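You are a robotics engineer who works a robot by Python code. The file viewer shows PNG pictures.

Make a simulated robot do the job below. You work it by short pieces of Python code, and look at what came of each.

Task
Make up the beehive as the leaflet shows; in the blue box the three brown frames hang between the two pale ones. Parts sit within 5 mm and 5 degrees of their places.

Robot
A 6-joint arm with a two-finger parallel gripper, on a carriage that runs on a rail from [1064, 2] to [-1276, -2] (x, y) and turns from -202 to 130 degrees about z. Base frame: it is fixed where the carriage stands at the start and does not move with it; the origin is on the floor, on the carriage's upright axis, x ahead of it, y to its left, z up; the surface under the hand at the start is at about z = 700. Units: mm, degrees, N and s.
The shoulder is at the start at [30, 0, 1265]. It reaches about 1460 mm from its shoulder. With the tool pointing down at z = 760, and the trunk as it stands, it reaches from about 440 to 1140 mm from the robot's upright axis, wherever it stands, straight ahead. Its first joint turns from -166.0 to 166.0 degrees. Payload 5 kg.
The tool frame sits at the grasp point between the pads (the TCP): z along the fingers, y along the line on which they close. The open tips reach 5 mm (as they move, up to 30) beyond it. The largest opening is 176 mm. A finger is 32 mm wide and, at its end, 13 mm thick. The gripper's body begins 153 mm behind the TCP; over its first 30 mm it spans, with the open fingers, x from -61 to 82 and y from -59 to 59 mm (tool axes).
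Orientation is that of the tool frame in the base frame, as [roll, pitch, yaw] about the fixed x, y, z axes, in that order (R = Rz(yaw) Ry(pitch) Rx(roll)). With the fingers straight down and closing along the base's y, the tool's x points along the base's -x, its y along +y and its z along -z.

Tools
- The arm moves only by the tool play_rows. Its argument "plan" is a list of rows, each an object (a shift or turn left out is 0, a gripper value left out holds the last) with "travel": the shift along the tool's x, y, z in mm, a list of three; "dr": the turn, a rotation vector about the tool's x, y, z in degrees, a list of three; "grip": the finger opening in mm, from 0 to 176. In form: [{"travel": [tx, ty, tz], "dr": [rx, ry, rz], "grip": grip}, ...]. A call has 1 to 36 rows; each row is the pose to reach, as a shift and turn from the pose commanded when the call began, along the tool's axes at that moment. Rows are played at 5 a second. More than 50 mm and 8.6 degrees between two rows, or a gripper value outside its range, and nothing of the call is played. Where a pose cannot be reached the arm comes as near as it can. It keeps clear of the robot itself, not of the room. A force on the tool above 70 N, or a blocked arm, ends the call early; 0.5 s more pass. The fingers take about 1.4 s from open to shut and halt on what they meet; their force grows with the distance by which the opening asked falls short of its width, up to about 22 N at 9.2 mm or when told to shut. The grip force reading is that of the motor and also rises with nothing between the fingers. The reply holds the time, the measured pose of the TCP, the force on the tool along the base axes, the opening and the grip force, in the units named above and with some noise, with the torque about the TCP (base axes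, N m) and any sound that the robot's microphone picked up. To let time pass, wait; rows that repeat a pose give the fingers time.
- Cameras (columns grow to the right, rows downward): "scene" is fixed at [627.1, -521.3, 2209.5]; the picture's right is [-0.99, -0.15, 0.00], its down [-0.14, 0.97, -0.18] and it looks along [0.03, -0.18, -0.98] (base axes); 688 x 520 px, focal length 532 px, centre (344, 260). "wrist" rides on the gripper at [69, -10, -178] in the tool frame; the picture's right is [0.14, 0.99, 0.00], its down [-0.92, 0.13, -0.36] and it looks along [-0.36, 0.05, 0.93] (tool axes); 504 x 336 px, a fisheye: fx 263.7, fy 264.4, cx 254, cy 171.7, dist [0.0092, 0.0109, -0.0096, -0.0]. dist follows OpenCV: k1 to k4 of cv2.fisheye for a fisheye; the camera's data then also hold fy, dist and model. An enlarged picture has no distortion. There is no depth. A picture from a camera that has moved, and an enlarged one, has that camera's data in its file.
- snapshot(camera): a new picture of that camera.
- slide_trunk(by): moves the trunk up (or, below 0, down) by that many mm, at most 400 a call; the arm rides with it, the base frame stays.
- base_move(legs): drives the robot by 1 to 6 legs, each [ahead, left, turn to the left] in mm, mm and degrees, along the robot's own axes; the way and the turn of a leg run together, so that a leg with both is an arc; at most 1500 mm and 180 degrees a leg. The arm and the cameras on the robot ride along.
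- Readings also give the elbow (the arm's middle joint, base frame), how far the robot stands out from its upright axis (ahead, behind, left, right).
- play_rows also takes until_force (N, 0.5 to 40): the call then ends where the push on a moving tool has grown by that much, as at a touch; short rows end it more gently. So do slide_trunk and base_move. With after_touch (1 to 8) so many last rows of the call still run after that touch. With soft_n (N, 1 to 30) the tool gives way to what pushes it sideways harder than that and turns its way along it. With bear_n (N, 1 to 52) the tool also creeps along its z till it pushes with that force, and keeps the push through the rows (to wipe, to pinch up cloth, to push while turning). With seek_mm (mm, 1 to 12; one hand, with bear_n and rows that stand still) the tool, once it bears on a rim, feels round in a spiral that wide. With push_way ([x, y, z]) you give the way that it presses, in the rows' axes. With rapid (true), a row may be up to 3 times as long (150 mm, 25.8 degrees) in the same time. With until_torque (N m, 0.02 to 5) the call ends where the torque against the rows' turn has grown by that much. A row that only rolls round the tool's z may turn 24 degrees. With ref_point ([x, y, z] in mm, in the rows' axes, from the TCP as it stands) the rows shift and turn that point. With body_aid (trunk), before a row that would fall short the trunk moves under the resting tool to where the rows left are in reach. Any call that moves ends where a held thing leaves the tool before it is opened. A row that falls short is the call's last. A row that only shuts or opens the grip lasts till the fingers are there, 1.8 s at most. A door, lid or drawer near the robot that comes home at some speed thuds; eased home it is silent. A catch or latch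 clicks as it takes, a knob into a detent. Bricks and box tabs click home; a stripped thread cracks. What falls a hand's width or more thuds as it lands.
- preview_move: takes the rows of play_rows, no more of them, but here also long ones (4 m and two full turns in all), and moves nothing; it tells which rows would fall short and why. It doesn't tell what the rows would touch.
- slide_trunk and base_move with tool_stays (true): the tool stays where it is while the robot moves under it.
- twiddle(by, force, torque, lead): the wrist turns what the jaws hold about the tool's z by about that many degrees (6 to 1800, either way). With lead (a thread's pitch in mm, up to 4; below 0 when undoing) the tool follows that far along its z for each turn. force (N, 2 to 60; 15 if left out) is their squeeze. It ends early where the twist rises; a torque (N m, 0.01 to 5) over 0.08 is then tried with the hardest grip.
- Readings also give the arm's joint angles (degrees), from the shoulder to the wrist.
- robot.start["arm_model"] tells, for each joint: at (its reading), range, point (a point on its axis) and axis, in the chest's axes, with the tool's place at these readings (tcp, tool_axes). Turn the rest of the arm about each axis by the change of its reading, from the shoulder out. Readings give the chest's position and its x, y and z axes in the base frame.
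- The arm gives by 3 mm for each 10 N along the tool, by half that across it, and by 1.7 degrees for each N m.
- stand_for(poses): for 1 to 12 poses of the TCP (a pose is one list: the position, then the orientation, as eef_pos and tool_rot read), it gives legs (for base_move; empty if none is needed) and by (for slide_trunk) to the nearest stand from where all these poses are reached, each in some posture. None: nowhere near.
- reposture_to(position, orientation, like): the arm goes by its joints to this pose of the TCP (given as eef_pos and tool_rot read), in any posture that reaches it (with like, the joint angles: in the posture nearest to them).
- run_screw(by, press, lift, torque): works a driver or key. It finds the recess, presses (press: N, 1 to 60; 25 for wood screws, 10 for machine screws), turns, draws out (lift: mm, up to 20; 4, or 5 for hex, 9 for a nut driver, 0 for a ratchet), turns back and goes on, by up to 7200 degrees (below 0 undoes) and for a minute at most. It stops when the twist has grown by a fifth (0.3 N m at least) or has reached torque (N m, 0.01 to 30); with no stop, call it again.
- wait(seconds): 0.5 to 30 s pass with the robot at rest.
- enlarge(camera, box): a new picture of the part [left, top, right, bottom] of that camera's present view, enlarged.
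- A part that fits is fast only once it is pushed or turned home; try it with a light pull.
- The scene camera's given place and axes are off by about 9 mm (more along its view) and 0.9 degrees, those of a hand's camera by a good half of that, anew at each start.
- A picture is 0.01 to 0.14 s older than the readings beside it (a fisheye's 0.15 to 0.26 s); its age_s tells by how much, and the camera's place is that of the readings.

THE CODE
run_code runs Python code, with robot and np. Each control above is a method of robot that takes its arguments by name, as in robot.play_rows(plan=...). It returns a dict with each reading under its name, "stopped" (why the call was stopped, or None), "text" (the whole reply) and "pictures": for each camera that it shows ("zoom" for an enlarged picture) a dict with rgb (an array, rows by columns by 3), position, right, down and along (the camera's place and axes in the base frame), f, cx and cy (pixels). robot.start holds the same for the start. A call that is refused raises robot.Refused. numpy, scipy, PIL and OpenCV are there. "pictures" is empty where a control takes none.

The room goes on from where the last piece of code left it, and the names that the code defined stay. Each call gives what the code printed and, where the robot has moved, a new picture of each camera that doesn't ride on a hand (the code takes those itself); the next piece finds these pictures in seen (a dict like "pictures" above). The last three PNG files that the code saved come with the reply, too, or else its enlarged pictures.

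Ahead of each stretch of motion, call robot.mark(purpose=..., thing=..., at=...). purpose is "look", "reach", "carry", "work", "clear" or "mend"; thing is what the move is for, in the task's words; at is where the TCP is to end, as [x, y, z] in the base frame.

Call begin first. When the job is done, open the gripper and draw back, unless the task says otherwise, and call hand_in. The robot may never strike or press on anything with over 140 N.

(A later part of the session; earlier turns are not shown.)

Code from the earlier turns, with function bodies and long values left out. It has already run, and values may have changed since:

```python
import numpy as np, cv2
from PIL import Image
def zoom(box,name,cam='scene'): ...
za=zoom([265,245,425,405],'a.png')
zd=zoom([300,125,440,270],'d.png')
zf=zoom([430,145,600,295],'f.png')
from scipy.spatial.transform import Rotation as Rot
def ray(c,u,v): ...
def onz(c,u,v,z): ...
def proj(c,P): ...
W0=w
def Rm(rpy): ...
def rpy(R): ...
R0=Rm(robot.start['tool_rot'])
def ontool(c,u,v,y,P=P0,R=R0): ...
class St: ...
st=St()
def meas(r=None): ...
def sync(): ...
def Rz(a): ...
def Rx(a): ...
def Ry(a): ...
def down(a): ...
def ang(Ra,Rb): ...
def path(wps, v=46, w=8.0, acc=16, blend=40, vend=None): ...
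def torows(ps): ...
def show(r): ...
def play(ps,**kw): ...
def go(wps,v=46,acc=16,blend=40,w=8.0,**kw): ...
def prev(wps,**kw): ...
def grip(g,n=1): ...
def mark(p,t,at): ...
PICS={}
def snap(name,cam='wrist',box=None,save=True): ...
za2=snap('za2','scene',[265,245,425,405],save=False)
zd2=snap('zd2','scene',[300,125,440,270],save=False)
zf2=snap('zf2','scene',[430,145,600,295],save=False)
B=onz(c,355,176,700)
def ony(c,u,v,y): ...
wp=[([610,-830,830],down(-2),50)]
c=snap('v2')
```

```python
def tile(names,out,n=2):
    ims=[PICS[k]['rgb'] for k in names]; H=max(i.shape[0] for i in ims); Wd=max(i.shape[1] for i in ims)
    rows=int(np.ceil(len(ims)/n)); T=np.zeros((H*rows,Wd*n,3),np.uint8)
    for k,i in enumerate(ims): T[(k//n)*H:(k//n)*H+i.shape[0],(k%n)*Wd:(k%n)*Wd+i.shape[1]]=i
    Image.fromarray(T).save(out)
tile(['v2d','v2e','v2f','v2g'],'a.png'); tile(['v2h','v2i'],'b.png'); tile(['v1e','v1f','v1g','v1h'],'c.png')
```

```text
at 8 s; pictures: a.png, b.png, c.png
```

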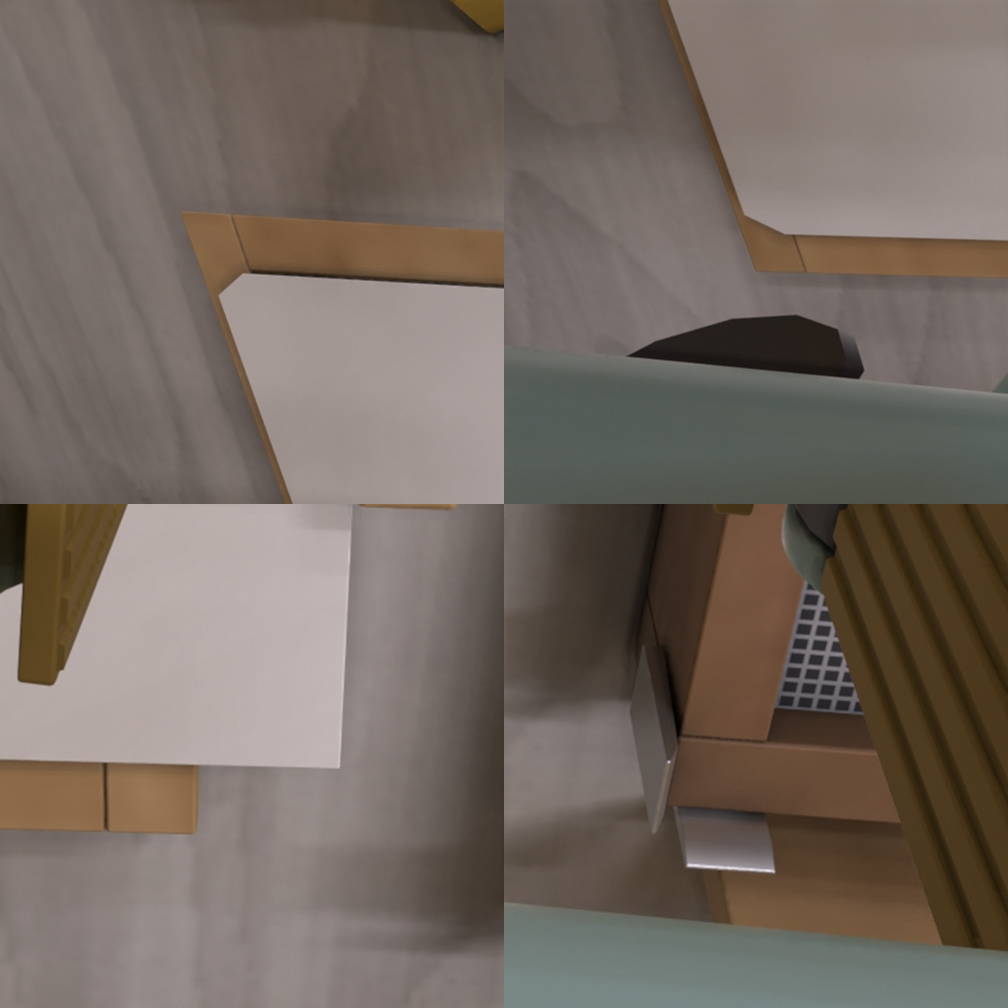

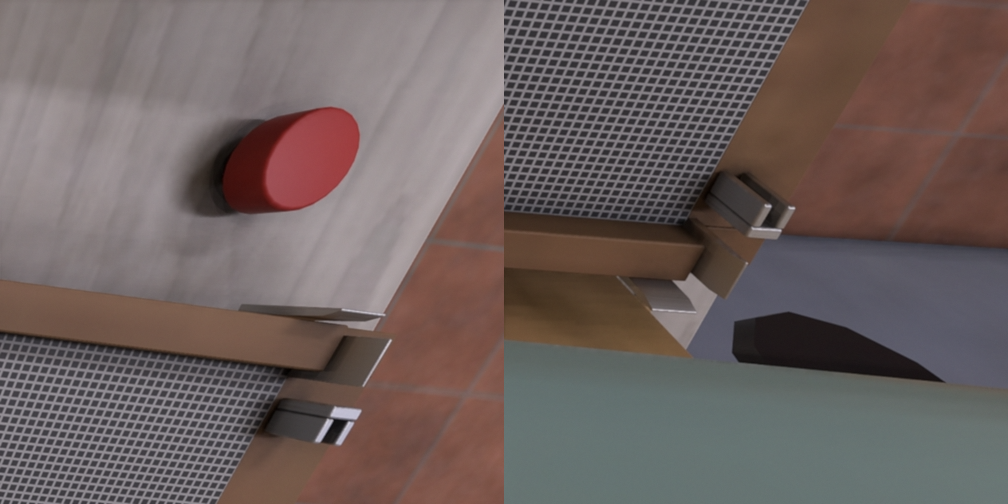

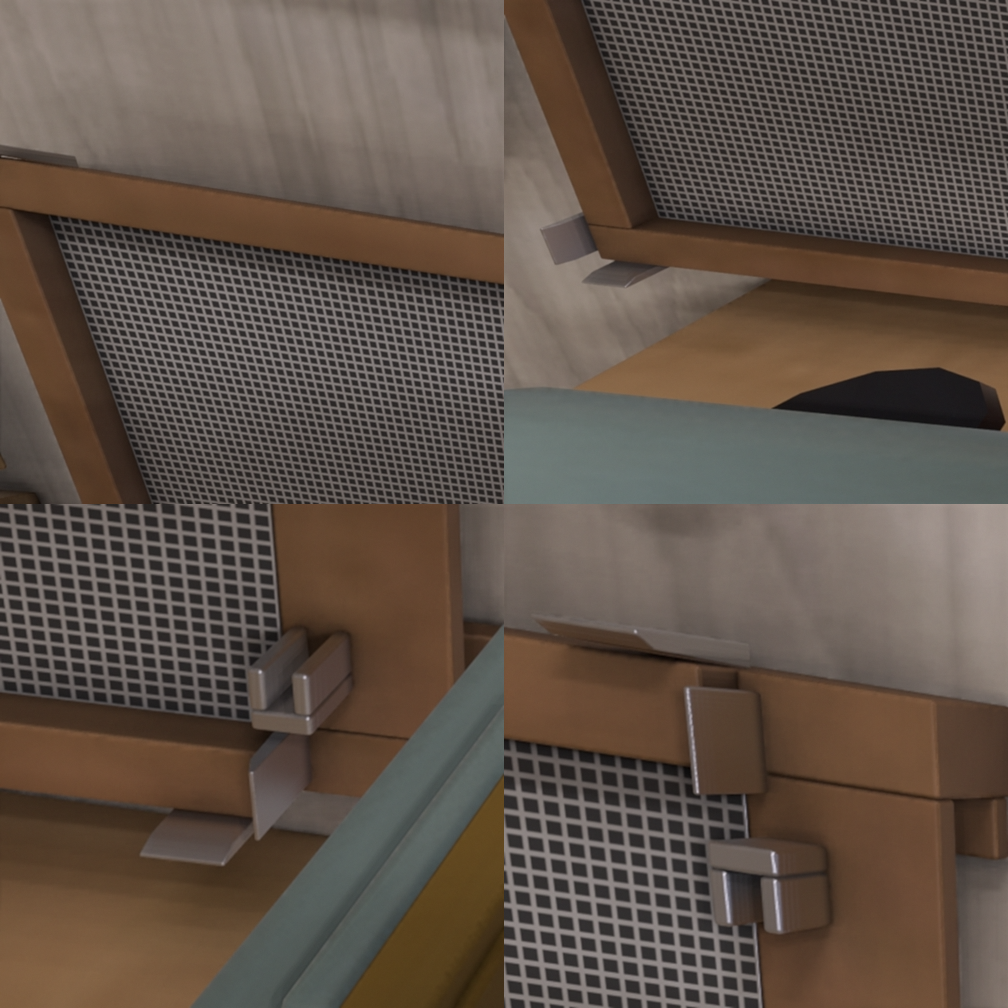

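```python
from scipy.optimize import least_squares
OBS={}   # point -> list of (pic,u,v)
def ob(name,*a):
    OBS.setdefault(name,[])
    for q in a:
        OBS[name]=[o for o in OBS[name] if o[0]!=q[0]]+[q]
ob('ex_BR',('zd',535,89),('v2d',182,211)); ob('ex_BL',('zd',197,54),('v2e',251,271))
ob('ex_FR',('zd',507,422),('v2b',229,135)); ob('ex_FL',('zd',157,384),('v2f',197,329))
ob('tr_FR',('zd',477,457),('v2b',382,266)); ob('tr_FL',('zd',179,423),('v2f',340,264))
ob('tr_BR1',('zd',510,110),('v2d',243,273)); ob('tr_BR2',('zd',501,93),('v2d',219,294))
ob('tr_BL1',('zd',221,77),('v2e',285,235)); ob('tr_BL2',('zd',233,64),('v2e',240,214))
ob('h_BR',('zd',390,444),('v2a',231,78)); ob('h_FR',('zd',388,470),('v2a',319,82)); ob('h_FL',('zd',262,457),('v2a',289,481)); ob('h_BL',('zd',264,432),('v2a',212,480))
ob('fl_iBR',('za',484,123),('v2c',261,295),('v1e',49,215)); ob('fl_BR',('za',510,101),('v2c',187,173))
ob('fl_iBL',('za',208,74),('v2g',263,237),('v1f',127,227)); ob('fl_BL',('za',192,47),('v2g',165,301),('v1f',98,258))
ob('fl_FR',('za',447,481),('v1c',271,167),('zg',576,383)); ob('fl_iFR',('zg',538,376),('v1c',276,278))
ob('plug',('za',533,417),('v1d',258,266),('v2h',312,159))
ob('uR_out',('zg',521,326),('v2h',361,409),('v1h',274,347)); ob('uL_out',('zg',108,250),('v2i',274,238),('v1g',307,231))
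CAL=np.zeros(12); DP={}
def cc(c,cal=None,dp=None):
    if isinstance(c,str): c=PICS[c]
    cal=CAL if cal is None else cal
    o=dict(c); A=np.array([c['right'],c['down'],c['along']],float).T
    U,_,Vt=np.linalg.svd(A); A=U@Vt
    k=cal[:6] if c['cam']=='scene' else cal[6:]
    pos=np.array(c['position'])+A@k[:3]; A=A@Rot.from_rotvec(k[3:],degrees=True).as_matrix()
    if c['cam']=='wrist':
        if dp is None: dp=DP.get(pkey(c))
        if dp is not None:
            pos=pos+dp[:3]; A=Rot.from_rotvec(dp[3:],degrees=True).as_matrix()@A
    o['position']=pos; o['right'],o['down'],o['along']=A.T
    return o
def pkey(c): return tuple(np.round(c['position'],1))
def tri(obs):
    A=np.zeros((3,3));b=np.zeros(3)
    for n,u,v in obs:
        c=cc(n); d=ray(c,u,v); M=np.eye(3)-np.outer(d,d); A+=M;b+=M@c['position']
    return np.linalg.solve(A,b)
SAMEZ=[['ex_BR','ex_BL','ex_FR','ex_FL'],['tr_FR','tr_FL','tr_BR1','tr_BR2','tr_BL1','tr_BL2'],['h_BR','h_FR','h_FL','h_BL'],['fl_iBR','fl_BR','fl_iBL','fl_BL'],['fl_FR','fl_iFR'],['uR_out','uL_out']]
EXTRA=[]
PT={}
def solve(verbose=True):
    global CAL,DP
    names=[n for n in OBS if len({pkey(PICS[o[0]]) for o in OBS[n]})>1]
    pics=sorted({o[0] for n in names for o in OBS[n]}); keys=sorted({pkey(PICS[p]) for p in pics if PICS[p]['cam']=='wrist'})
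    x0=np.concatenate([CAL,np.zeros(6*len(keys))]+[tri(OBS[n]) for n in names]); o0=12+6*len(keys)
    byp={p:[(i,o[1],o[2]) for i,n in enumerate(names) for o in OBS[n] if o[0]==p] for p in pics}
    def res(x,det=False):
        X=x[o0:].reshape(-1,3); out=[];dd=[]
        for p in pics:
            c=PICS[p]; dp=None
            if c['cam']=='wrist': j=keys.index(pkey(c)); dp=x[12+6*j:18+6*j]
            q=np.array(byp[p]); e=proj(cc(c,x[:12],dp),X[q[:,0].astype(int)])-q[:,1:]
            out.append(e.ravel()/1.2)
            if det: dd+=[(names[int(i)],p,ee) for i,ee in zip(q[:,0],e)]
        out.append(x[:12]/np.array([6,6,10,.6,.6,.6,3.5,3.5,3.5,.35,.35,.35]))
        out.append((x[12:o0].reshape(-1,6)/np.array([.4,.4,.4,.08,.08,.08])).ravel())
        D=dict(zip(names,X))
        for g in SAMEZ:
            zz=np.array([D[n][2] for n in g if n in D])
            if len(zz)>1: out.append((zz-zz.mean())/0.4)
        for f in EXTRA: out.append(np.atleast_1d(f(D,x[:12])))
        return dd if det else np.concatenate(out)
    s=least_squares(res,x0,loss='soft_l1',f_scale=1.5)
    CAL=s.x[:12]; DP={k:s.x[12+6*j:18+6*j] for j,k in enumerate(keys)}
    PT.update(dict(zip(names,s.x[o0:].reshape(-1,3))))
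    cov=np.linalg.inv(s.jac.T@s.jac)
    print('cost',s.cost,'CAL',np.round(CAL,2).tolist()); print('sd',np.round(np.sqrt(np.diag(cov))[:12],2).tolist())
    for n,p,e in res(s.x,True):
        if np.abs(e).max()>2.5: print('  big',n,p,e)
    if verbose:
        sd=np.sqrt(np.diag(cov))[o0:].reshape(-1,3)
        for n,d in zip(names,sd):
            if verbose is True or n.startswith(verbose): print(n,PT[n],d)
solve()
def intool(pic,u,v,axis,val,cal=None):
    c=cc(pic,cal,np.zeros(6)); P,R=PICS[pic]['P'],PICS[pic]['R']
    # nominal tool pose that belongs to the picture's camera data
    P,R=toolof(PICS[pic])
    d=R.T@ray(c,u,v); o=R.T@(c['position']-P); return o+d*(val-o[axis])/d[axis]
def toolof(c): return c['P'],c['R']
for n in ('W0','v1','v2'):
    c=PICS[n]; print(n,c['R'].T@(c['position']-c['P']),np.round(c['R'].T@np.array([c['right'],c['down'],c['along']]).T,4).T.tolist())
```

```text
cost 57.18558653998848 CAL [-5.22, 0.03, 3.8, -0.42, 0.08, -1.1, 0.06, -1.3, -0.99, 0.6, 0.22, 0.45]
sd [6.23, 5.19, 4.28, 0.22, 0.26, 0.13, 3.34, 3.5, 3.42, 0.18, 0.12, 0.13]
  big fl_iBR v1e [-10.9  -2.3]
  big fl_iBR za [-0.9  3.5]
  big fl_BR za [0.4 5.6]
  big tr_BL1 zd [-0.9  3.2]
ex_BR [  491.5 -1147.3   725.7] [3.8 4.  3.7]
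ex_BL [  770.7 -1130.9   725.6] [4.  3.9 3.7]
ex_FR [ 476.7 -866.3  725.6] [3.7 3.5 3.7]
ex_FL [ 755.5 -851.5  725.6] [3.9 3.5 3.7]
tr_FR [ 496.7 -834.3  730.2] [3.7 3.4 3.7]
tr_FL [ 732.6 -822.   730.2] [3.9 3.5 3.7]
tr_BR1 [  511.6 -1125.1   730.3] [3.8 3.9 3.7]
tr_BR2 [  520.6 -1137.4   730.2] [3.8 4.  3.7]
tr_BL1 [  748.4 -1109.7   730.1] [3.9 3.9 3.7]
tr_BL2 [  740.3 -1124.4   730.1] [3.9 3.9 3.7]
h_BR [ 565.9 -830.6  740.6] [3.7 3.4 3.8]
h_FR [ 564.8 -810.7  740.5] [3.7 3.4 3.8]
h_FL [ 664.1 -805.4  740.6] [3.8 3.5 3.8]
h_BL [ 665.6 -825.1  740.6] [3.8 3.5 3.8]
fl_iBR [ 536.9 -735.9  733.3] [3.7 3.5 4. ]
fl_BR [ 516.5 -756.4  735.9] [3.7 3.4 3.7]
fl_iBL [ 776.3 -741.8  736.4] [3.8 3.5 3.6]
fl_BL [ 795.6 -760.9  736.7] [3.9 3.5 3.6]
fl_FR [ 520.9 -437.5  726.6] [3.7 3.5 3.7]
fl_iFR [ 541.  -437.5  726.6] [3.7 3.5 3.7]
plug [ 455.4 -500.8  714.1] [3.8 3.5 3.6]
uR_out [ 554.2 -461.6  746.1] [3.7 3.4 3.5]
uL_out [ 767.5 -465.2  745.5] [3.8 3.5 3.6]
W0 [  69.1  -10.8 -177.4] [[0.1406, 0.9901, -0.0003], [-0.9229, 0.1309, -0.3622], [-0.3585, 0.0512, 0.9321]]
v1 [  69.9  -10.4 -179.9] [[0.14, 0.9902, 0.0001], [-0.9225, 0.1304, -0.3633], [-0.3596, 0.0506, 0.9317]]
v2 [  68.4   -9.3 -176.9] [[0.1401, 0.9902, -0.0035], [-0.9232, 0.1294, -0.362], [-0.358, 0.0539, 0.9321]]
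at 8 s; pictures: none, as the robot has not moved
```

```python
ob('fl_iBR',('v1e',12,210))
MR=R0.T@np.array([W0['right'],W0['down'],W0['along']]).T
RS=np.array([[-1,-0.0001,0.0001],[-0.0001,1,-0.0001],[-0.0001,-0.0001,-1]]).T
MR=RS.T@np.array([W0['right'],W0['down'],W0['along']]).T; U,_,Vt=np.linalg.svd(MR); MR=U@Vt
MP=np.array([69,-10,-178.])
def toolof(c):
    A=np.array([c['right'],c['down'],c['along']]).T; U,_,Vt=np.linalg.svd(A); R=U@Vt@MR.T
    return np.array(c['position'])-R@MP,R
for n in ('W0','v1','v2'):
    P,R=toolof(PICS[n]); print(n,P,np.round(rpy(R),2))
solve()
for q,y in [((99,212),-25),((58,440),-25),((362,245),25),((335,395),25)]: print(intool('v2a',*q,1,y))
print(ony(cc('v1c'),355,176,PT['fl_FR'][1]))
snap('v2j',box=[200,120,310,230]); snap('v2k',box=[0,60,110,230]);
```

```text
W0 [  86.3 -652.6 1044. ] [-180.   -0. -180.]
v1 [ 589.2 -262.   899.8] [179.9   0.2 179.9]
v2 [ 608.6 -830.6  828. ] [179.3  -0.2 178.2]
cost 22.712786379244008 CAL [-2.33, -1.86, 1.31, -0.49, -0.16, -0.91, 0.72, -0.73, -0.34, 0.09, 0.21, 0.57]
sd [5.46, 5.3, 4.11, 0.22, 0.23, 0.11, 3.38, 3.39, 3.34, 0.12, 0.1, 0.11]
  big fl_BR za [0.8 4.1]
ex_BR [  493.9 -1145.    726.1] [3.6 4.  3.6]
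ex_BL [  773.4 -1131.2   726.1] [3.8 3.9 3.6]
ex_FR [ 479.8 -865.1  726.1] [3.5 3.5 3.6]
ex_FL [ 759.1 -851.2  726.1] [3.7 3.5 3.6]
tr_FR [ 499.7 -833.3  730.4] [3.5 3.5 3.6]
tr_FL [ 736.2 -821.5  730.5] [3.7 3.5 3.6]
tr_BR1 [  514.  -1123.2   730.5] [3.6 3.9 3.6]
tr_BR2 [  522.9 -1135.6   730.4] [3.6 3.9 3.6]
tr_BL1 [  751.3 -1110.1   730.4] [3.8 3.9 3.6]
tr_BL2 [  742.9 -1124.6   730.4] [3.7 3.9 3.6]
h_BR [ 568.7 -829.7  740.4] [3.5 3.5 3.7]
h_FR [ 567.7 -809.8  740.4] [3.5 3.5 3.7]
h_FL [ 667.4 -804.7  740.4] [3.6 3.5 3.7]
h_BL [ 668.9 -824.4  740.4] [3.6 3.5 3.7]
fl_iBR [ 539.9 -736.9  737.8] [3.5 3.5 3.5]
fl_BR [ 519.7 -756.2  737.9] [3.5 3.5 3.5]
fl_iBL [ 779.8 -741.2  737.6] [3.7 3.5 3.5]
fl_BL [ 799.2 -760.3  737.9] [3.7 3.5 3.5]
fl_FR [ 524.9 -435.8  726. ] [3.5 3.5 3.6]
fl_iFR [ 545.  -435.9  726. ] [3.5 3.5 3.6]
plug [ 459.3 -498.8  712.8] [3.5 3.5 3.4]
uR_out [ 558.  -459.9  746. ] [3.5 3.5 3.4]
uL_out [ 771.6 -464.3  746.5] [3.6 3.5 3.4]
[ 16.5 -25.   41.7]
[-11.8 -25.   -3.3]
[19.  25.  31.5]
[-11.5  25.   31.5]
[ 525.  -435.8  688.2]
at 8 s; pictures: v2j.png, v2k.png
```

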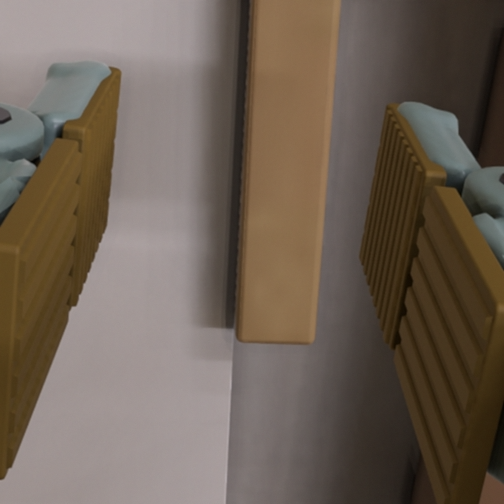

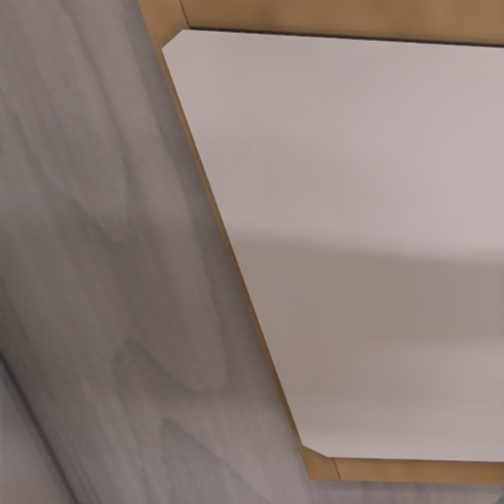

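```python
snap('v2L',box=[195,122,245,172]); snap('v2R',box=[270,132,320,182])
Image.fromarray(cv2.resize(PICS['wa']['rgb'][90:260,330:500],None,fx=3,fy=3,interpolation=cv2.INTER_CUBIC)).save('a1.png')
Image.fromarray(cv2.resize(PICS['wc']['rgb'][80:250,10:180],None,fx=3,fy=3,interpolation=cv2.INTER_CUBIC)).save('a2.png')
PICS['t1']={'rgb':np.array(Image.open('a1.png'))};PICS['t2']={'rgb':np.array(Image.open('a2.png'))}
tile(['v2L','v2R'],'b.png'); tile(['t1','t2'],'c.png')
```

```text
at 8 s; pictures: a2.png, b.png, c.png
```

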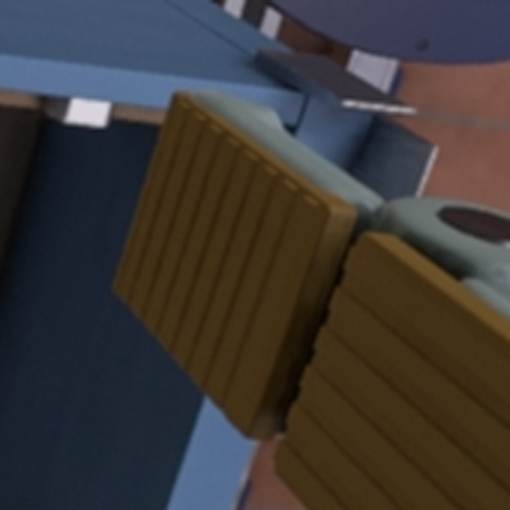

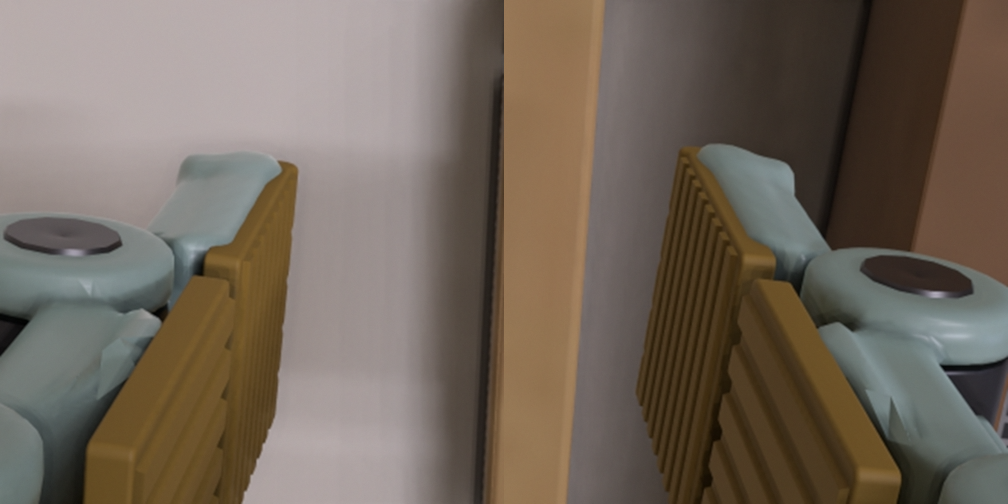

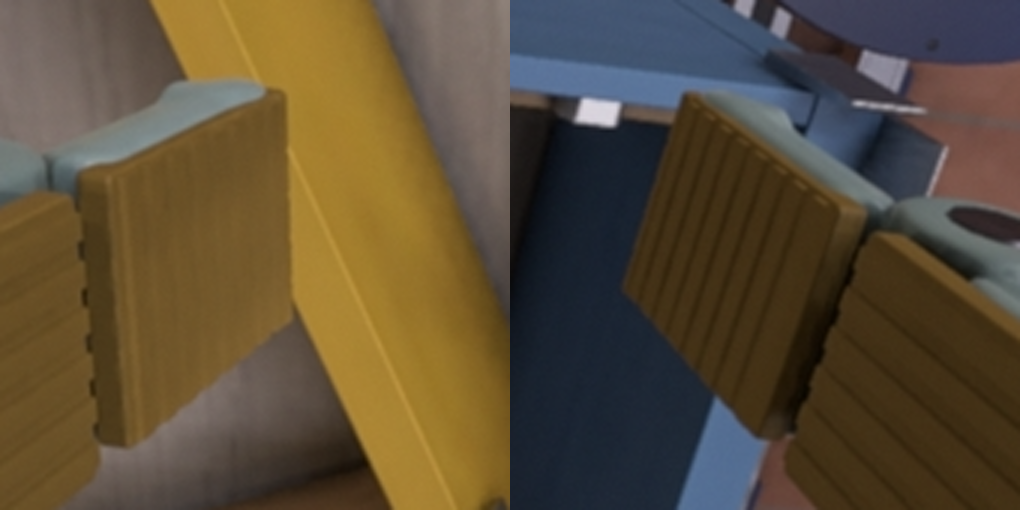

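```python
FO=[('wa',425.7,120.3,1,-88.1,0,0),('wa',428,196.7,-1,-88.1,0,0),('wa',365.7,149,1,-88.1,1,0),('wa',372.7,238.3,-1,-88.1,1,0),
('wc',68.3,110.7,1,88.1,0,0),('wc',47,176,-1,88.1,0,0),('wc',120.7,151.3,1,88.1,1,0),('wc',92.7,225.7,-1,88.1,1,0),
('v2L',298,166,1,-24.95,0,1),('v2L',276,420,-1,-24.95,0,1),('v2L',241,260,1,-24.95,1,1),('v2R',176,152,1,24.95,0,1),('v2R',133,397,-1,24.95,0,1),('v2R',237,262,1,24.95,1,1)]
def fres(x,cal):
    a,l,z0,z1,dy=x; out=[]
    for p,u,v,sx,y,b,k in FO:
        c=cc(p,cal,np.zeros(6)); P,R=toolof(PICS[p]); X=np.array([sx*a,y+np.sign(y)*dy,(z0,z1)[k]-b*l])
        out+=list((proj(c,P+R@X)[0]-(u,v))/(c['f']/200*0.5))
    return np.array(out)
def f_(x):
    cal=np.concatenate([CAL[:6],x[5:]])
    return np.concatenate([fres(x[:5],cal),[(x[4]-0.5)/0.5],x[5:8]/4,(x[8:]-CAL[9:])/0.12])
s=least_squares(f_,np.concatenate([[15,42,5,29,0],CAL[6:]])); print(np.round(s.x,2).tolist(),s.cost); print(np.sqrt(np.diag(np.linalg.inv(s.jac.T@s.jac)))); print(s.fun)
```

```text
[15.63, 42.64, 13.38, 37.26, 0.66, 0.15, 1.07, 0.41, 0.18, 0.16, 0.44] 16.123682691672556
[0.2 0.6 4.1 4.2 0.3 0.4 1.5 3.7 0.1 0.1 0.1]
[-1.2 -0.5 -1.4 -1.6  1.   0.4  0.5  1.9 -0.1 -0.6  1.  -0.8 -0.5 -1.3 -0.5  1.3 -0.8  0.2 -1.2 -0.8  2.1  1.9  1.  -0.5  0.6 -0.7 -0.9  0.1  0.3
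  0.   0.3  0.1  0.8 -0.4 -1.1]
at 8 s; pictures: none, as the robot has not moved
```

```python
EXTRA=[lambda D,cal: fres([15.63,42.64,5,28.9,0.66],cal)/1.2]
OBS['fl_BR']=[o for o in OBS['fl_BR'] if o[0]!='za']
OBS.pop('fl_BR')
solve()
c=cc('v1c'); yy=PT['fl_FR'][1]
for q in [(271,167),(355,176),(277,277),(356,272),(334,278),(337,342),(349,278),(352,342),(276,279),(292,279)]: print(q,ony(c,*q,yy))
```

```text
cost 31.447946197679094 CAL [-3.64, -2.42, -6.41, -0.42, -0.18, -0.97, 0.0, 3.94, -7.3, 0.15, 0.19, 0.48]
sd [5.65, 5.27, 2.64, 0.2, 0.22, 0.1, 0.42, 0.44, 0.4, 0.12, 0.1, 0.09]
  big tr_BL1 zd [-1.1  2.6]
ex_BR [  496.1 -1146.2   734.2] [1.1 1.7 1.4]
ex_BL [  775.8 -1131.9   734.3] [1.3 1.6 1.4]
ex_FR [ 481.7 -865.9  734.3] [0.7 0.7 1.5]
ex_FL [ 761.  -851.7  734.3] [1.1 0.7 1.4]
tr_FR [ 501.6 -834.2  738.6] [0.7 0.7 1.4]
tr_FL [ 738.  -822.   738.7] [1.  0.7 1.3]
tr_BR1 [  516.2 -1124.2   738.7] [1.  1.6 1.4]
tr_BR2 [  525.1 -1136.7   738.6] [1.  1.6 1.4]
tr_BL1 [  753.6 -1110.8   738.6] [1.3 1.6 1.4]
tr_BL2 [  745.3 -1125.4   738.6] [1.2 1.5 1.4]
h_BR [ 570.6 -830.5  748.5] [0.6 0.7 1.7]
h_FR [ 569.6 -810.6  748.5] [0.6 0.7 1.7]
h_FL [ 669.3 -805.3  748.5] [0.9 0.7 1.6]
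h_BL [ 670.8 -825.1  748.5] [0.9 0.7 1.6]
fl_iBR [ 541.7 -737.8  746. ] [0.6 0.6 1. ]
fl_iBL [ 781.7 -741.7  745.6] [1.  0.7 1. ]
fl_BL [ 801.  -760.8  745.9] [1.  0.7 1. ]
fl_FR [ 526.4 -436.7  733.6] [0.6 0.8 1.5]
fl_iFR [ 546.6 -436.8  733.7] [0.6 0.8 1.5]
plug [ 460.9 -499.7  720.8] [0.7 0.8 1. ]
uR_out [ 559.6 -460.7  754. ] [0.6 0.6 0.9]
uL_out [ 773.2 -464.8  754.4] [0.9 0.7 0.9]
(271, 167) [ 526.4 -436.7  733.6]
(355, 176) [ 526.5 -436.7  695.9]
(277, 277) [ 546.4 -436.7  733.5]
(356, 272) [ 545.8 -436.7  697.1]
(334, 278) [ 546.9 -436.7  708. ]
(337, 342) [ 559.9 -436.7  707.8]
(349, 278) [ 547.  -436.7  700.7]
(352, 342) [ 560.2 -436.7  700.3]
(276, 279) [ 546.8 -436.7  733.9]
(292, 279) [ 546.9 -436.7  727.1]
at 8 s; pictures: none, as the robot has not moved
```

```python
def true():
    return toolof(robot.snapshot(camera='wrist')['pictures']['wrist'])
def off():
    P,R=true(); st.oP=st.P-P; st.oR=st.R@R.T
    print('true',P,np.round(rpy(R),2),'cmd-true',st.oP,np.round(Rot.from_matrix(st.oR).as_rotvec(degrees=True),2)); return P,R
def T(P,R,*a): return (np.array(P,float)+st.oP,st.oR@R)+a
off()
H=(PT['h_BR']+PT['h_FR']+PT['h_FL']+PT['h_BL'])/4; print(H)
mark('reach','handle of the white tray',[H[0],H[1],768.5])
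go([T([H[0],H[1],795],down(2.95),34),T([H[0],H[1],776],down(2.95),32)],v=30)
off()
go([T([H[0],H[1],767.5],down(2.95),32)],v=3,until_force=3)
off()
snap('g1',box=[195,90,315,210]); snap('g1w')
```

```text
true [ 608.6 -830.6  828. ] [179.3  -0.2 178.2] cmd-true [1.4 0.6 2. ] [-0.7 -0.2 -0.2]
[ 620.1 -817.9  748.5]
t 9.9 stop: None | P [ 621.9 -817.6  777.4] rpy [-179.6, 0.1, -177.3] | F [0.0, 0.0, -0.6] T [-0.02, 0.02, -0.01] | g 32.4 0.0
   meas-cmd [ 0.4 -0.3 -0.6] [ 0.3  0.1 -0.1] J [54.1, 73.8, 0.0, 60.0, -0.2, 45.8, -56.7]
   > joints allow a turn about the tool's z of: [230.0, -110.0]
true [ 622.1 -817.8  777.3] [-179.5    0.1 -177.2] cmd-true [-0.6  0.6  0.7] [-0.2 -0.1 -0. ]
t 11.2 stop: stopped in row 4: the force on the tool changed by as much as was asked; the commanded pose now lies on the row's line, as far along as the tool got | P [ 619.2 -817.9  770.6] rpy [-179.6, 0.1, -177.3] | F [0.6, -0.3, 0.4] T [-0.03, 0.03, -0.01] | g 32.4 0.1
   meas-cmd [-2.3 -0.6 -7.4] [ 0.3  0.1 -0.1] J [54.1, 74.1, 0.0, 60.1, -0.3, 45.3, -56.7]
   > joints allow a turn about the tool's z of: [230.0, -110.0]
   > stopped in row 4: the force on the tool changed by as much as was asked; the commanded pose now lies on the row's line, as far along as the tool got
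true [ 619.6 -817.7  771.5] [-179.5    0.1 -177.2] cmd-true [-0.4 -0.2 -0.9] [ 0.1  0.  -0.1]
at 11 s; pictures: scene, g1.png, g1w.png
```

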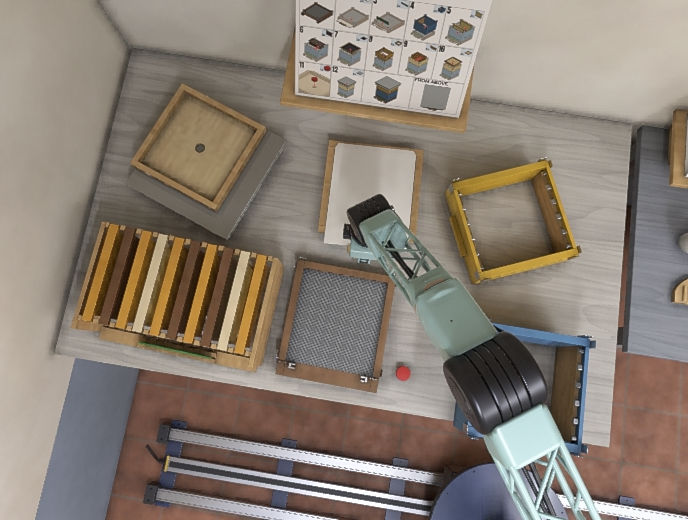

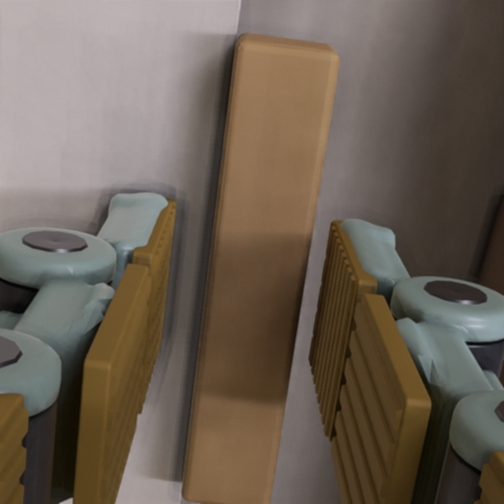

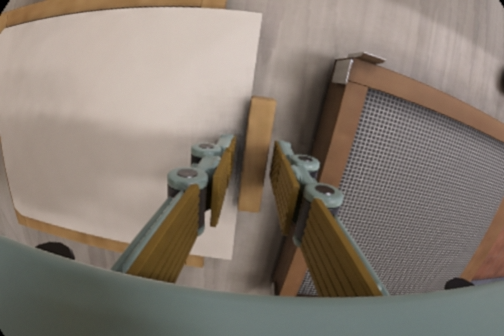

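```python
snap('g1a',box=[230,0,290,60]); snap('g1b',box=[205,225,265,285]); snap('g1c',box=[205,120,255,170]); snap('g1d',box=[0,185,60,245]); snap('g1e',box=[0,0,60,60],save=False)
tile(['g1a','g1b','g1c','g1d'],'a.png')
for p,n in (('g1a','tr_FR'),('g1b','tr_FL'),('g1','h_BR'),('g1','h_FR'),('g1d','tr_BL1'),('g1d','ex_BL')): print(n,proj(cc(p),PT[n]))
print(intool('g1',176,203,1,-16.9),intool('g1',333,222,1,16.9),intool('g1',176,203,0,15.6),intool('g1',333,222,0,15.6))
import os
for f in ('g1a','g1b','g1c','g1d'): os.remove(f+'.png')
```

```text
tr_FR [[250.3 135.7]]
tr_FL [[217.4 272.2]]
h_BR [[226.   39.9]]
h_FR [[329.1  53.6]]
tr_BL1 [[228.1 237.1]]
ex_BL [[188.8 279.1]]
[ 11.  -16.9  46.2] [15.  16.9 30.9] [ 15.6 -16.3  27.5] [15.6 16.6 28.6]
at 11 s; pictures: a.png
```

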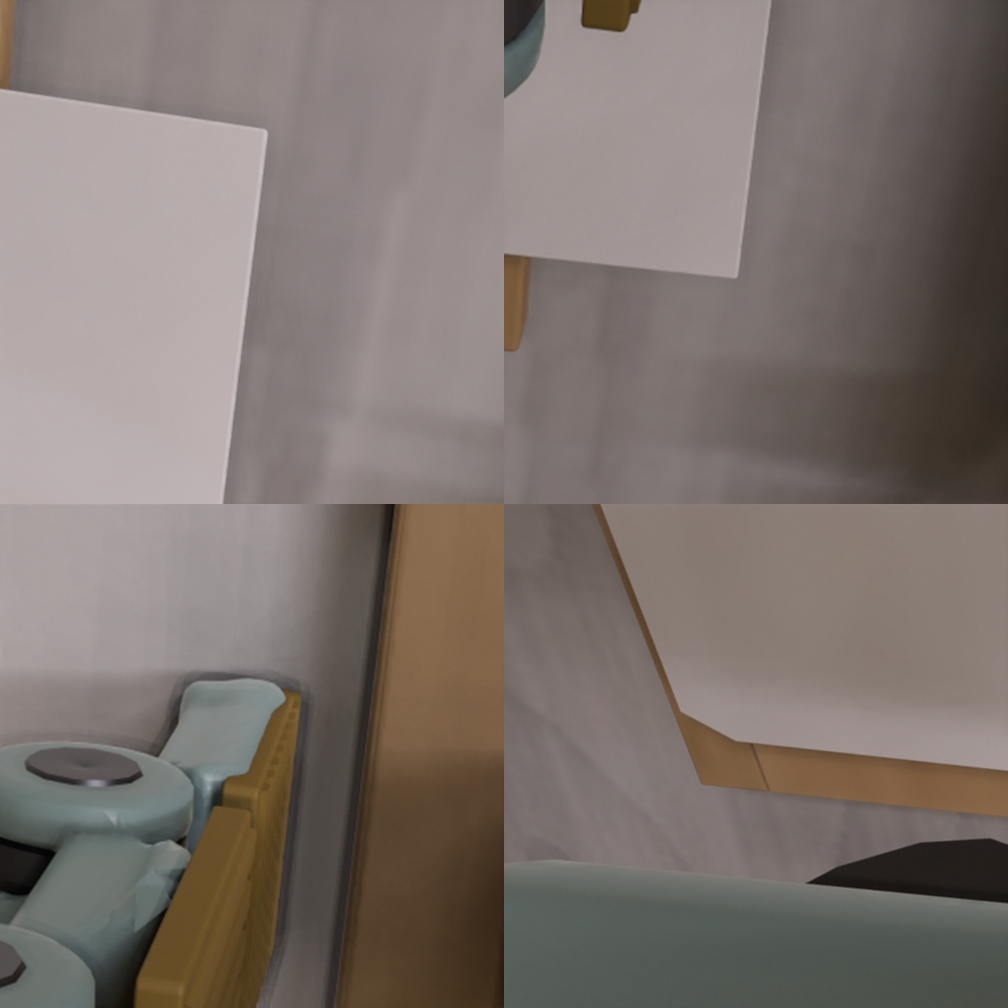

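```python
ob('tr_FR',('g1a',267,129)); ob('tr_FL',('g1b',234,277)); ob('tr_BL1',('g1d',230,236)); ob('tr_BL2',('g1d',176,207)); ob('ex_BL',('g1d',198,279)); ob('h_BR',('g1',236,38)); ob('h_FR',('g1',338,51))
snap('g1f',box=[320,40,400,120]); snap('g1g',box=[255,255,315,315])
print(proj(cc('g1f'),PT['fl_iBR']),proj(cc('g1g'),PT['fl_iBL']))
solve(('tr','h_','fl'))
for k,v in DP.items(): print(k,np.round(v,2).tolist())
```

```text
[[244.8 318.6]] [[296.4 349.1]]
cost 39.713172072975894 CAL [-3.5, -3.36, -3.84, -0.49, -0.16, -0.97, 0.35, 4.08, -7.31, 0.19, 0.1, 0.48]
sd [5.6, 5.46, 2.6, 0.21, 0.22, 0.1, 0.41, 0.43, 0.4, 0.11, 0.1, 0.08]
  big tr_BL1 v2e [-4.2 -0.7]
tr_FR [ 501.3 -833.   740.1] [0.5 0.6 1.2]
tr_FL [ 737.1 -820.7  740.2] [0.9 0.6 1.1]
tr_BR1 [  516.  -1121.8   740.2] [0.8 1.5 1.2]
tr_BR2 [  524.9 -1134.2   740.1] [0.9 1.5 1.2]
tr_BL1 [  752.  -1109.4   740.1] [1.1 1.5 1.2]
tr_BL2 [  744.3 -1122.7   740. ] [1.1 1.4 1.2]
h_BR [ 570.2 -829.3  749.7] [0.5 0.6 1.7]
h_FR [ 569.1 -809.6  749.6] [0.5 0.6 1.7]
h_FL [ 668.6 -804.3  749.7] [0.9 0.7 1.6]
h_BL [ 670.1 -823.9  749.7] [0.9 0.6 1.6]
fl_iBR [ 541.3 -736.9  747.5] [0.5 0.6 1. ]
fl_iBL [ 780.5 -740.8  747. ] [0.9 0.6 1. ]
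fl_BL [ 799.8 -759.9  747.3] [0.9 0.6 1. ]
fl_FR [ 526.1 -436.4  734.9] [0.6 0.8 1.5]
fl_iFR [ 546.2 -436.5  734.9] [0.6 0.8 1.5]
(np.float64(519.7), np.float64(-272.1), np.float64(1077.6)) [-0.14, -0.03, -0.14, -0.02, 0.04, 0.03]
(np.float64(540.0), np.float64(-840.5), np.float64(1006.2)) [-0.17, 0.51, 0.56, 0.23, -0.04, -0.04]
(np.float64(550.7), np.float64(-829.5), np.float64(949.4)) [0.32, -0.43, -0.32, -0.06, -0.01, -0.05]
at 11 s; pictures: g1f.png, g1g.png
```

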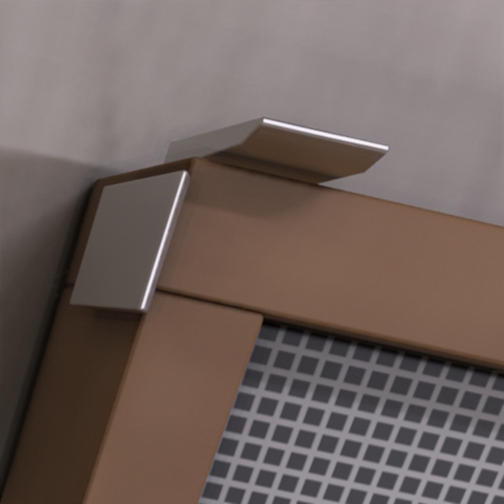

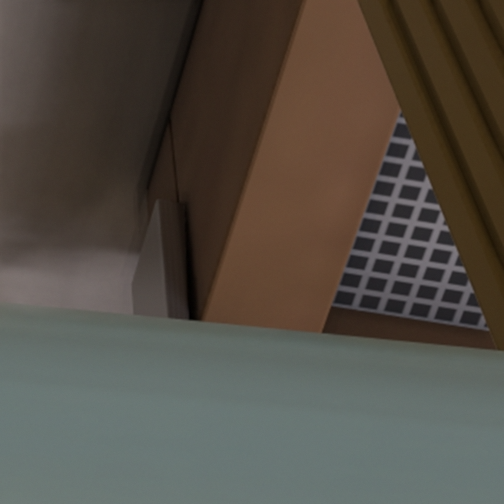

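```python
ob('fl_iBR',('g1f',263,315))
mark('reach','handle of the white tray',st.P)
grip(0)
snap('g2a',box=[230,0,290,60],save=False); snap('g2d',box=[0,185,60,245],save=False)
mark('carry','white tray',[672,-108,750])
go([(st.P+[0,8,70],None,0)],v=25,acc=8)
off()
snap('g3a',box=[230,0,290,60],save=False); snap('g3d',box=[0,185,60,245],save=False); snap('g3w')
tile(['g2a','g2d','g3a','g3d'],'a.png')
```

```text
t 12.0 stop: None | P [ 619.2 -817.9  770.4] rpy [-179.6, 0.1, -177.3] | F [0.0, 0.3, 0.8] T [0.0, 0.03, -0.02] | g 20.2 22.0
   meas-cmd [ 0.   0.  -0.2] [0. 0. 0.] J [54.1, 74.1, 0.0, 60.1, -0.3, 45.3, -56.7]
   > mean force: [-0.23, 0.2, -0.32]
   > joints allow a turn about the tool's z of: [230.0, -110.0]
t 13.7 stop: None | P [ 619.3 -809.7  841.7] rpy [-180.0, 0.2, -177.3] | F [-0.4, 0.3, -1.8] T [0.33, 0.01, 0.03] | g 20.2 21.9
   meas-cmd [0.1 0.2 1.1] [ 0.4 -0.1  0. ] J [54.0, 69.0, 0.0, 63.1, 0.1, 47.8, -56.8]
   > joints allow a turn about the tool's z of: [230.0, -110.0]
true [ 618.6 -810.7  841.7] [-180.     0.1 -177.3] cmd-true [ 0.6  0.8 -1.1] [-0.4  0.   0. ]
at 14 s; pictures: scene, g3w.png, a.png
```

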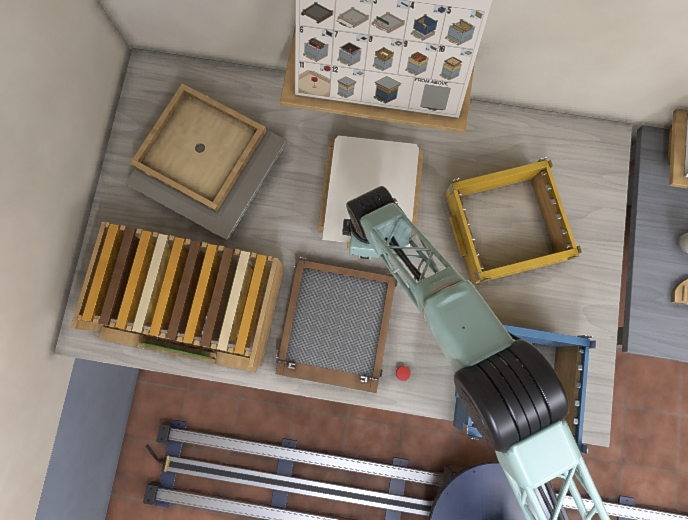

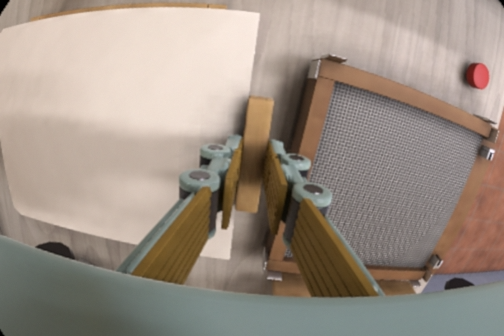

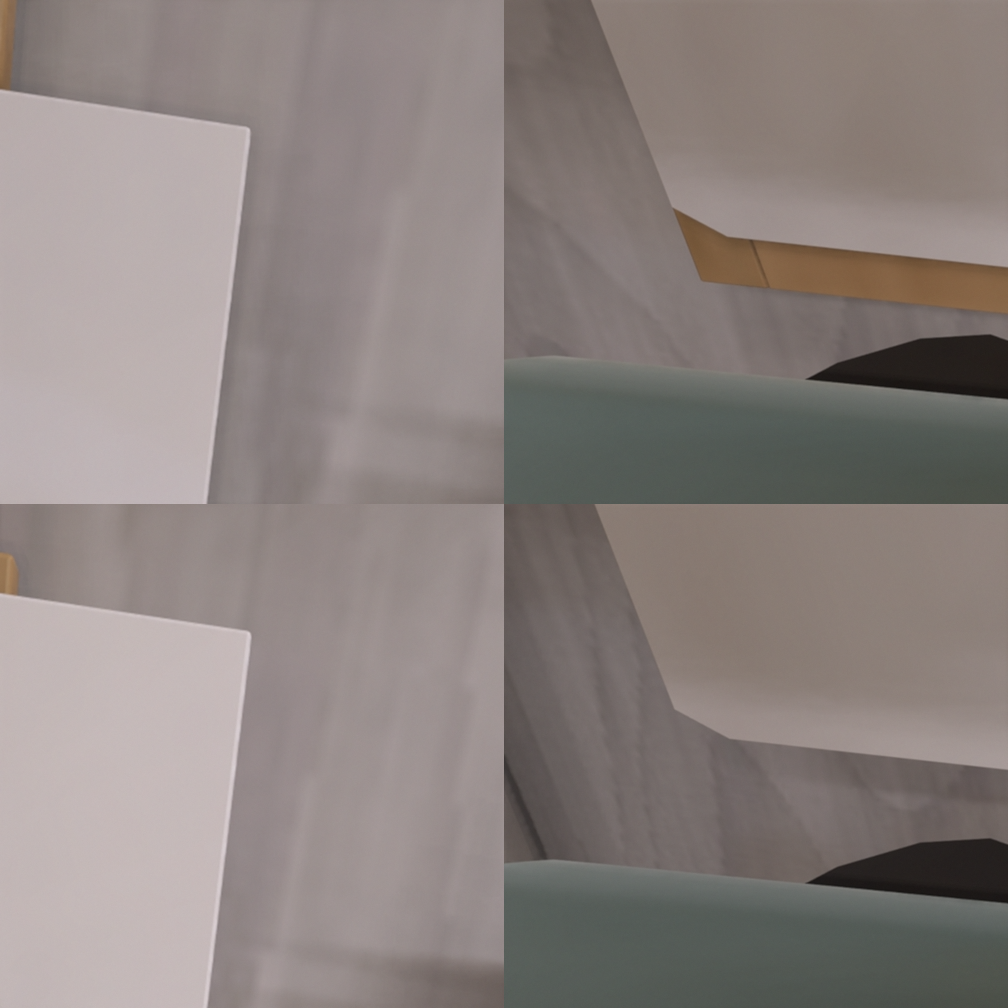

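```python
snap('g3b',box=[205,225,265,285],save=False); snap('g3e',box=[0,0,60,60],save=False)
print(intool('g3a',251,128,2,31.2),intool('g3d',226,234,2,33.5+0.6),intool('g3d',171,205,2,34.2))
Pg,Rg=toolof(PICS['g1a'])
for n in ('tr_FR','tr_FL','tr_BR1','tr_BL1','tr_BR2','tr_BL2'): print(n,Rg.T@(PT[n]-Pg))
FY=-0.93
fx=Rz(FY)@[1,0,0]; fy=Rz(FY)@[0,1,0]
slot=PT['fl_iFR']+fx*119.8; slot[2]=0; print('slot',slot)
Rins=Rz(FY-2.95)@Rg
pre=slot+fy*(313+18)+[0,0,750]
print(pre)
off()
wp=[T(pre+[-2,-25,85],Rins,0),T(pre,Rins,0)]
prev(wp)
mark('carry','white tray',pre)
go(wp,v=42,acc=10,blend=45)
off()
snap('a','scene',[265,360,395,440]); snap('g4w')
```

```text
[119.3 -10.3  31.2] [-116.8 -297.6   34.1] [-108.7 -310.4   34.2]
tr_FR [119.   -9.1  31.2]
tr_FL [-117.1   -8.5   31.6]
tr_BR1 [ 118.6 -298.3   33.7]
tr_BL1 [-117.8 -297.6   34.3]
tr_BR2 [ 110.3 -311.2   33.9]
tr_BL2 [-109.4 -310.5   34.5]
slot [ 666.  -438.5    0. ]
[ 671.4 -107.5  750. ]
true [ 618.6 -810.7  841.7] [-180.     0.1 -177.3] cmd-true [ 0.6  0.8 -1.1] [-0.4  0.   0. ]
every row is in reach
t 19.2 stop: None | P [ 670.6 -106.7  752.1] rpy [-179.1, 0.0, 179.4] | F [-0.3, 0.1, -2.0] T [0.28, -0.04, -0.01] | g 20.2 21.3
   meas-cmd [-1.3 -0.   3.2] [0.  0.1 0.4] J [8.9, 59.8, 0.0, 118.0, -27.4, 2.2, 19.1]
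   > joints allow a turn about the tool's z of: [170.0, -200.0]
true [ 670.7 -106.6  752.4] [-178.9    0.1  179.4] cmd-true [ 1.2 -0.1 -3.5] [ 0.2 -0.  -0.4]
at 19 s; pictures: scene, a.png, g4w.png
```

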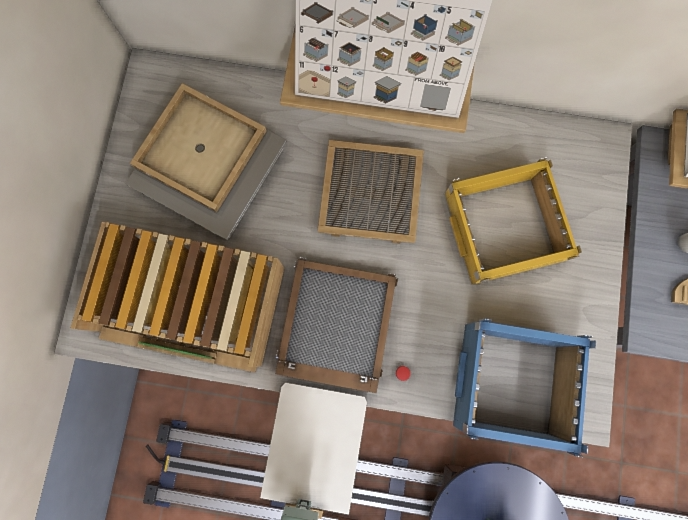

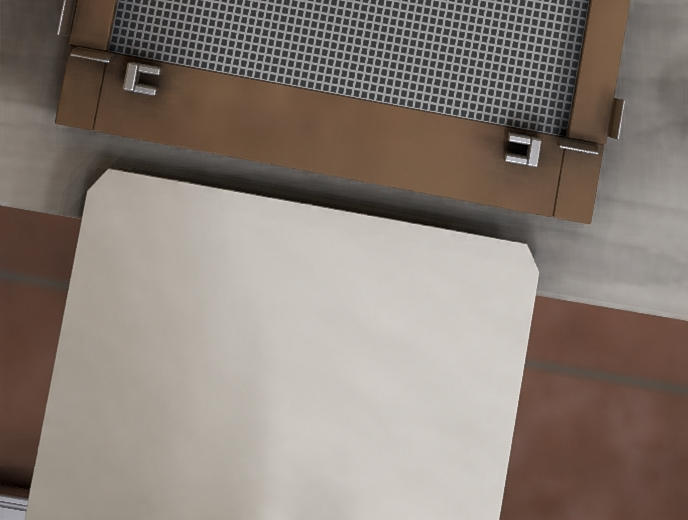

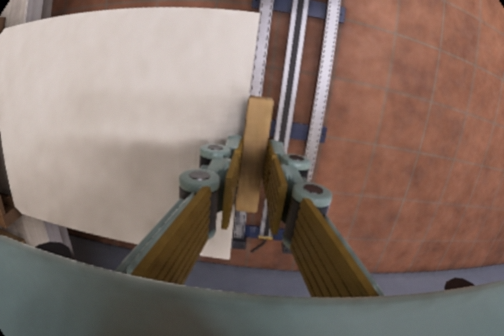

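```python
c=cc('a')
A=onz(c,94,130,735);B=onz(c,553,217,735); print(A,B,(A+B)/2)
tl=onz(c,87,190,724);tr=onz(c,539,271,724); tl2=onz(c,27,520,722); tr2=onz(c,499,520,722)
print(tl,tr,(tl+tr)/2,np.linalg.norm(tl-tr),'yaw',np.degrees(np.arctan2(-(tl2-tl)[0],(tl2-tl)[1])),np.degrees(np.arctan2(-(tr2-tr)[0],(tr2-tr)[1])))
print('lateral',((tl+tr)/2-(A+B)/2)@fx,'gap',((onz(c,109,169,724)+onz(c,527,244,724))/2-(A+B)/2)@fy)
P,R=true(); print(P+R@[0.5,-311,34.3],P+R@[0.5,-10,31.2])
snap('g4d',box=[0,180,60,240]); snap('g4e',box=[0,0,60,60])
print(ony(cc('v1c'),292,279,-436.5),ony(cc('v1c'),334,278,-436.5))
```

```text
[ 785.7 -441.2  735. ] [ 546.3 -436.6  735. ] [ 666.  -438.9  735. ]
[ 784.9 -410.3  724. ] [ 548.6 -408.2  724. ] [ 666.7 -409.2  724. ] 236.29163152317847 yaw -0.1339021058040841 -0.4113376753835108
lateral 0.2601804895229067 gap 17.439263061163604
[ 667.  -418.1  723.9] [ 670.2 -117.2  721.4]
[ 546.5 -436.5  728.2] [ 546.5 -436.5  709.2]
at 19 s; pictures: g4d.png, g4e.png
```

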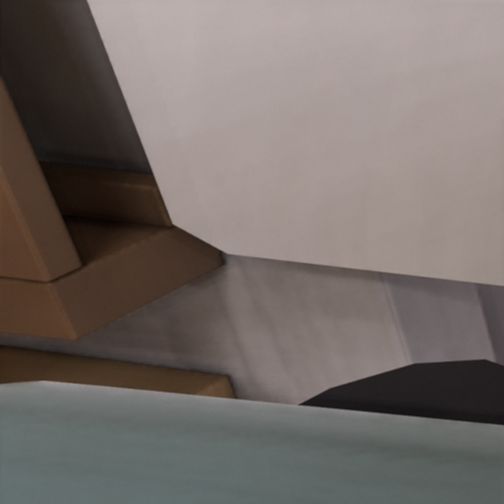

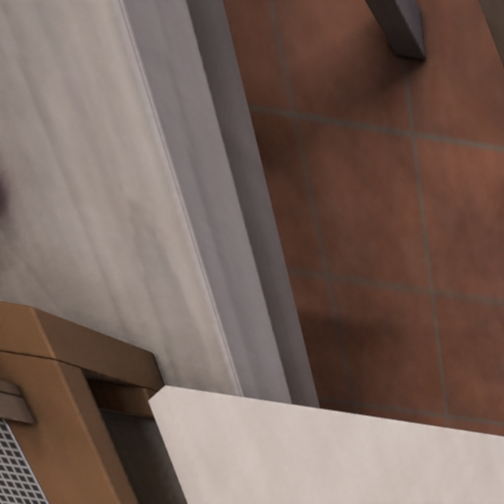

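```python
P,R=off()
Rin=Rz(-1.1-2.95)@Rg
ins=lambda d,z: slot+fy*d+fx*1.2+[0,0,z]
mark('carry','white tray',ins(28,745))
go([T(ins(322,749),Rin,0),T(ins(200,748),Rin,0)],v=5,blend=3,until_force=5)
P,R=off(); print(P+R@[0.5,-311,34.3],P+R@[0.5,-10,31.2])
snap('a','scene',[255,345,405,475])
```

```text
true [ 670.7 -106.6  752.4] [-178.9    0.1  179.4] cmd-true [ 1.2 -0.1 -3.5] [ 0.2 -0.  -0.4]
t 25.8 stop: None | P [ 670.8 -239.1  745.8] rpy [-179.4, 0.1, 178.6] | F [-0.4, 0.1, -0.8] T [-0.08, 0.05, 0.03] | g 20.2 22.1
   meas-cmd [-0.9 -0.5  1.3] [-0.2  0.   0.2] J [20.1, 60.9, 0.0, 113.3, -5.5, 5.6, -13.2]
   > joints allow a turn about the tool's z of: [190.0, -160.0]
true [ 670.9 -238.4  746.7] [-179.4    0.3  178.5] cmd-true [ 0.8 -0.2 -2.2] [ 0.2  0.1 -0.1]
[ 662.5 -549.6  715.5] [ 670.3 -248.7  715.6]
at 26 s; pictures: scene, a.png
```

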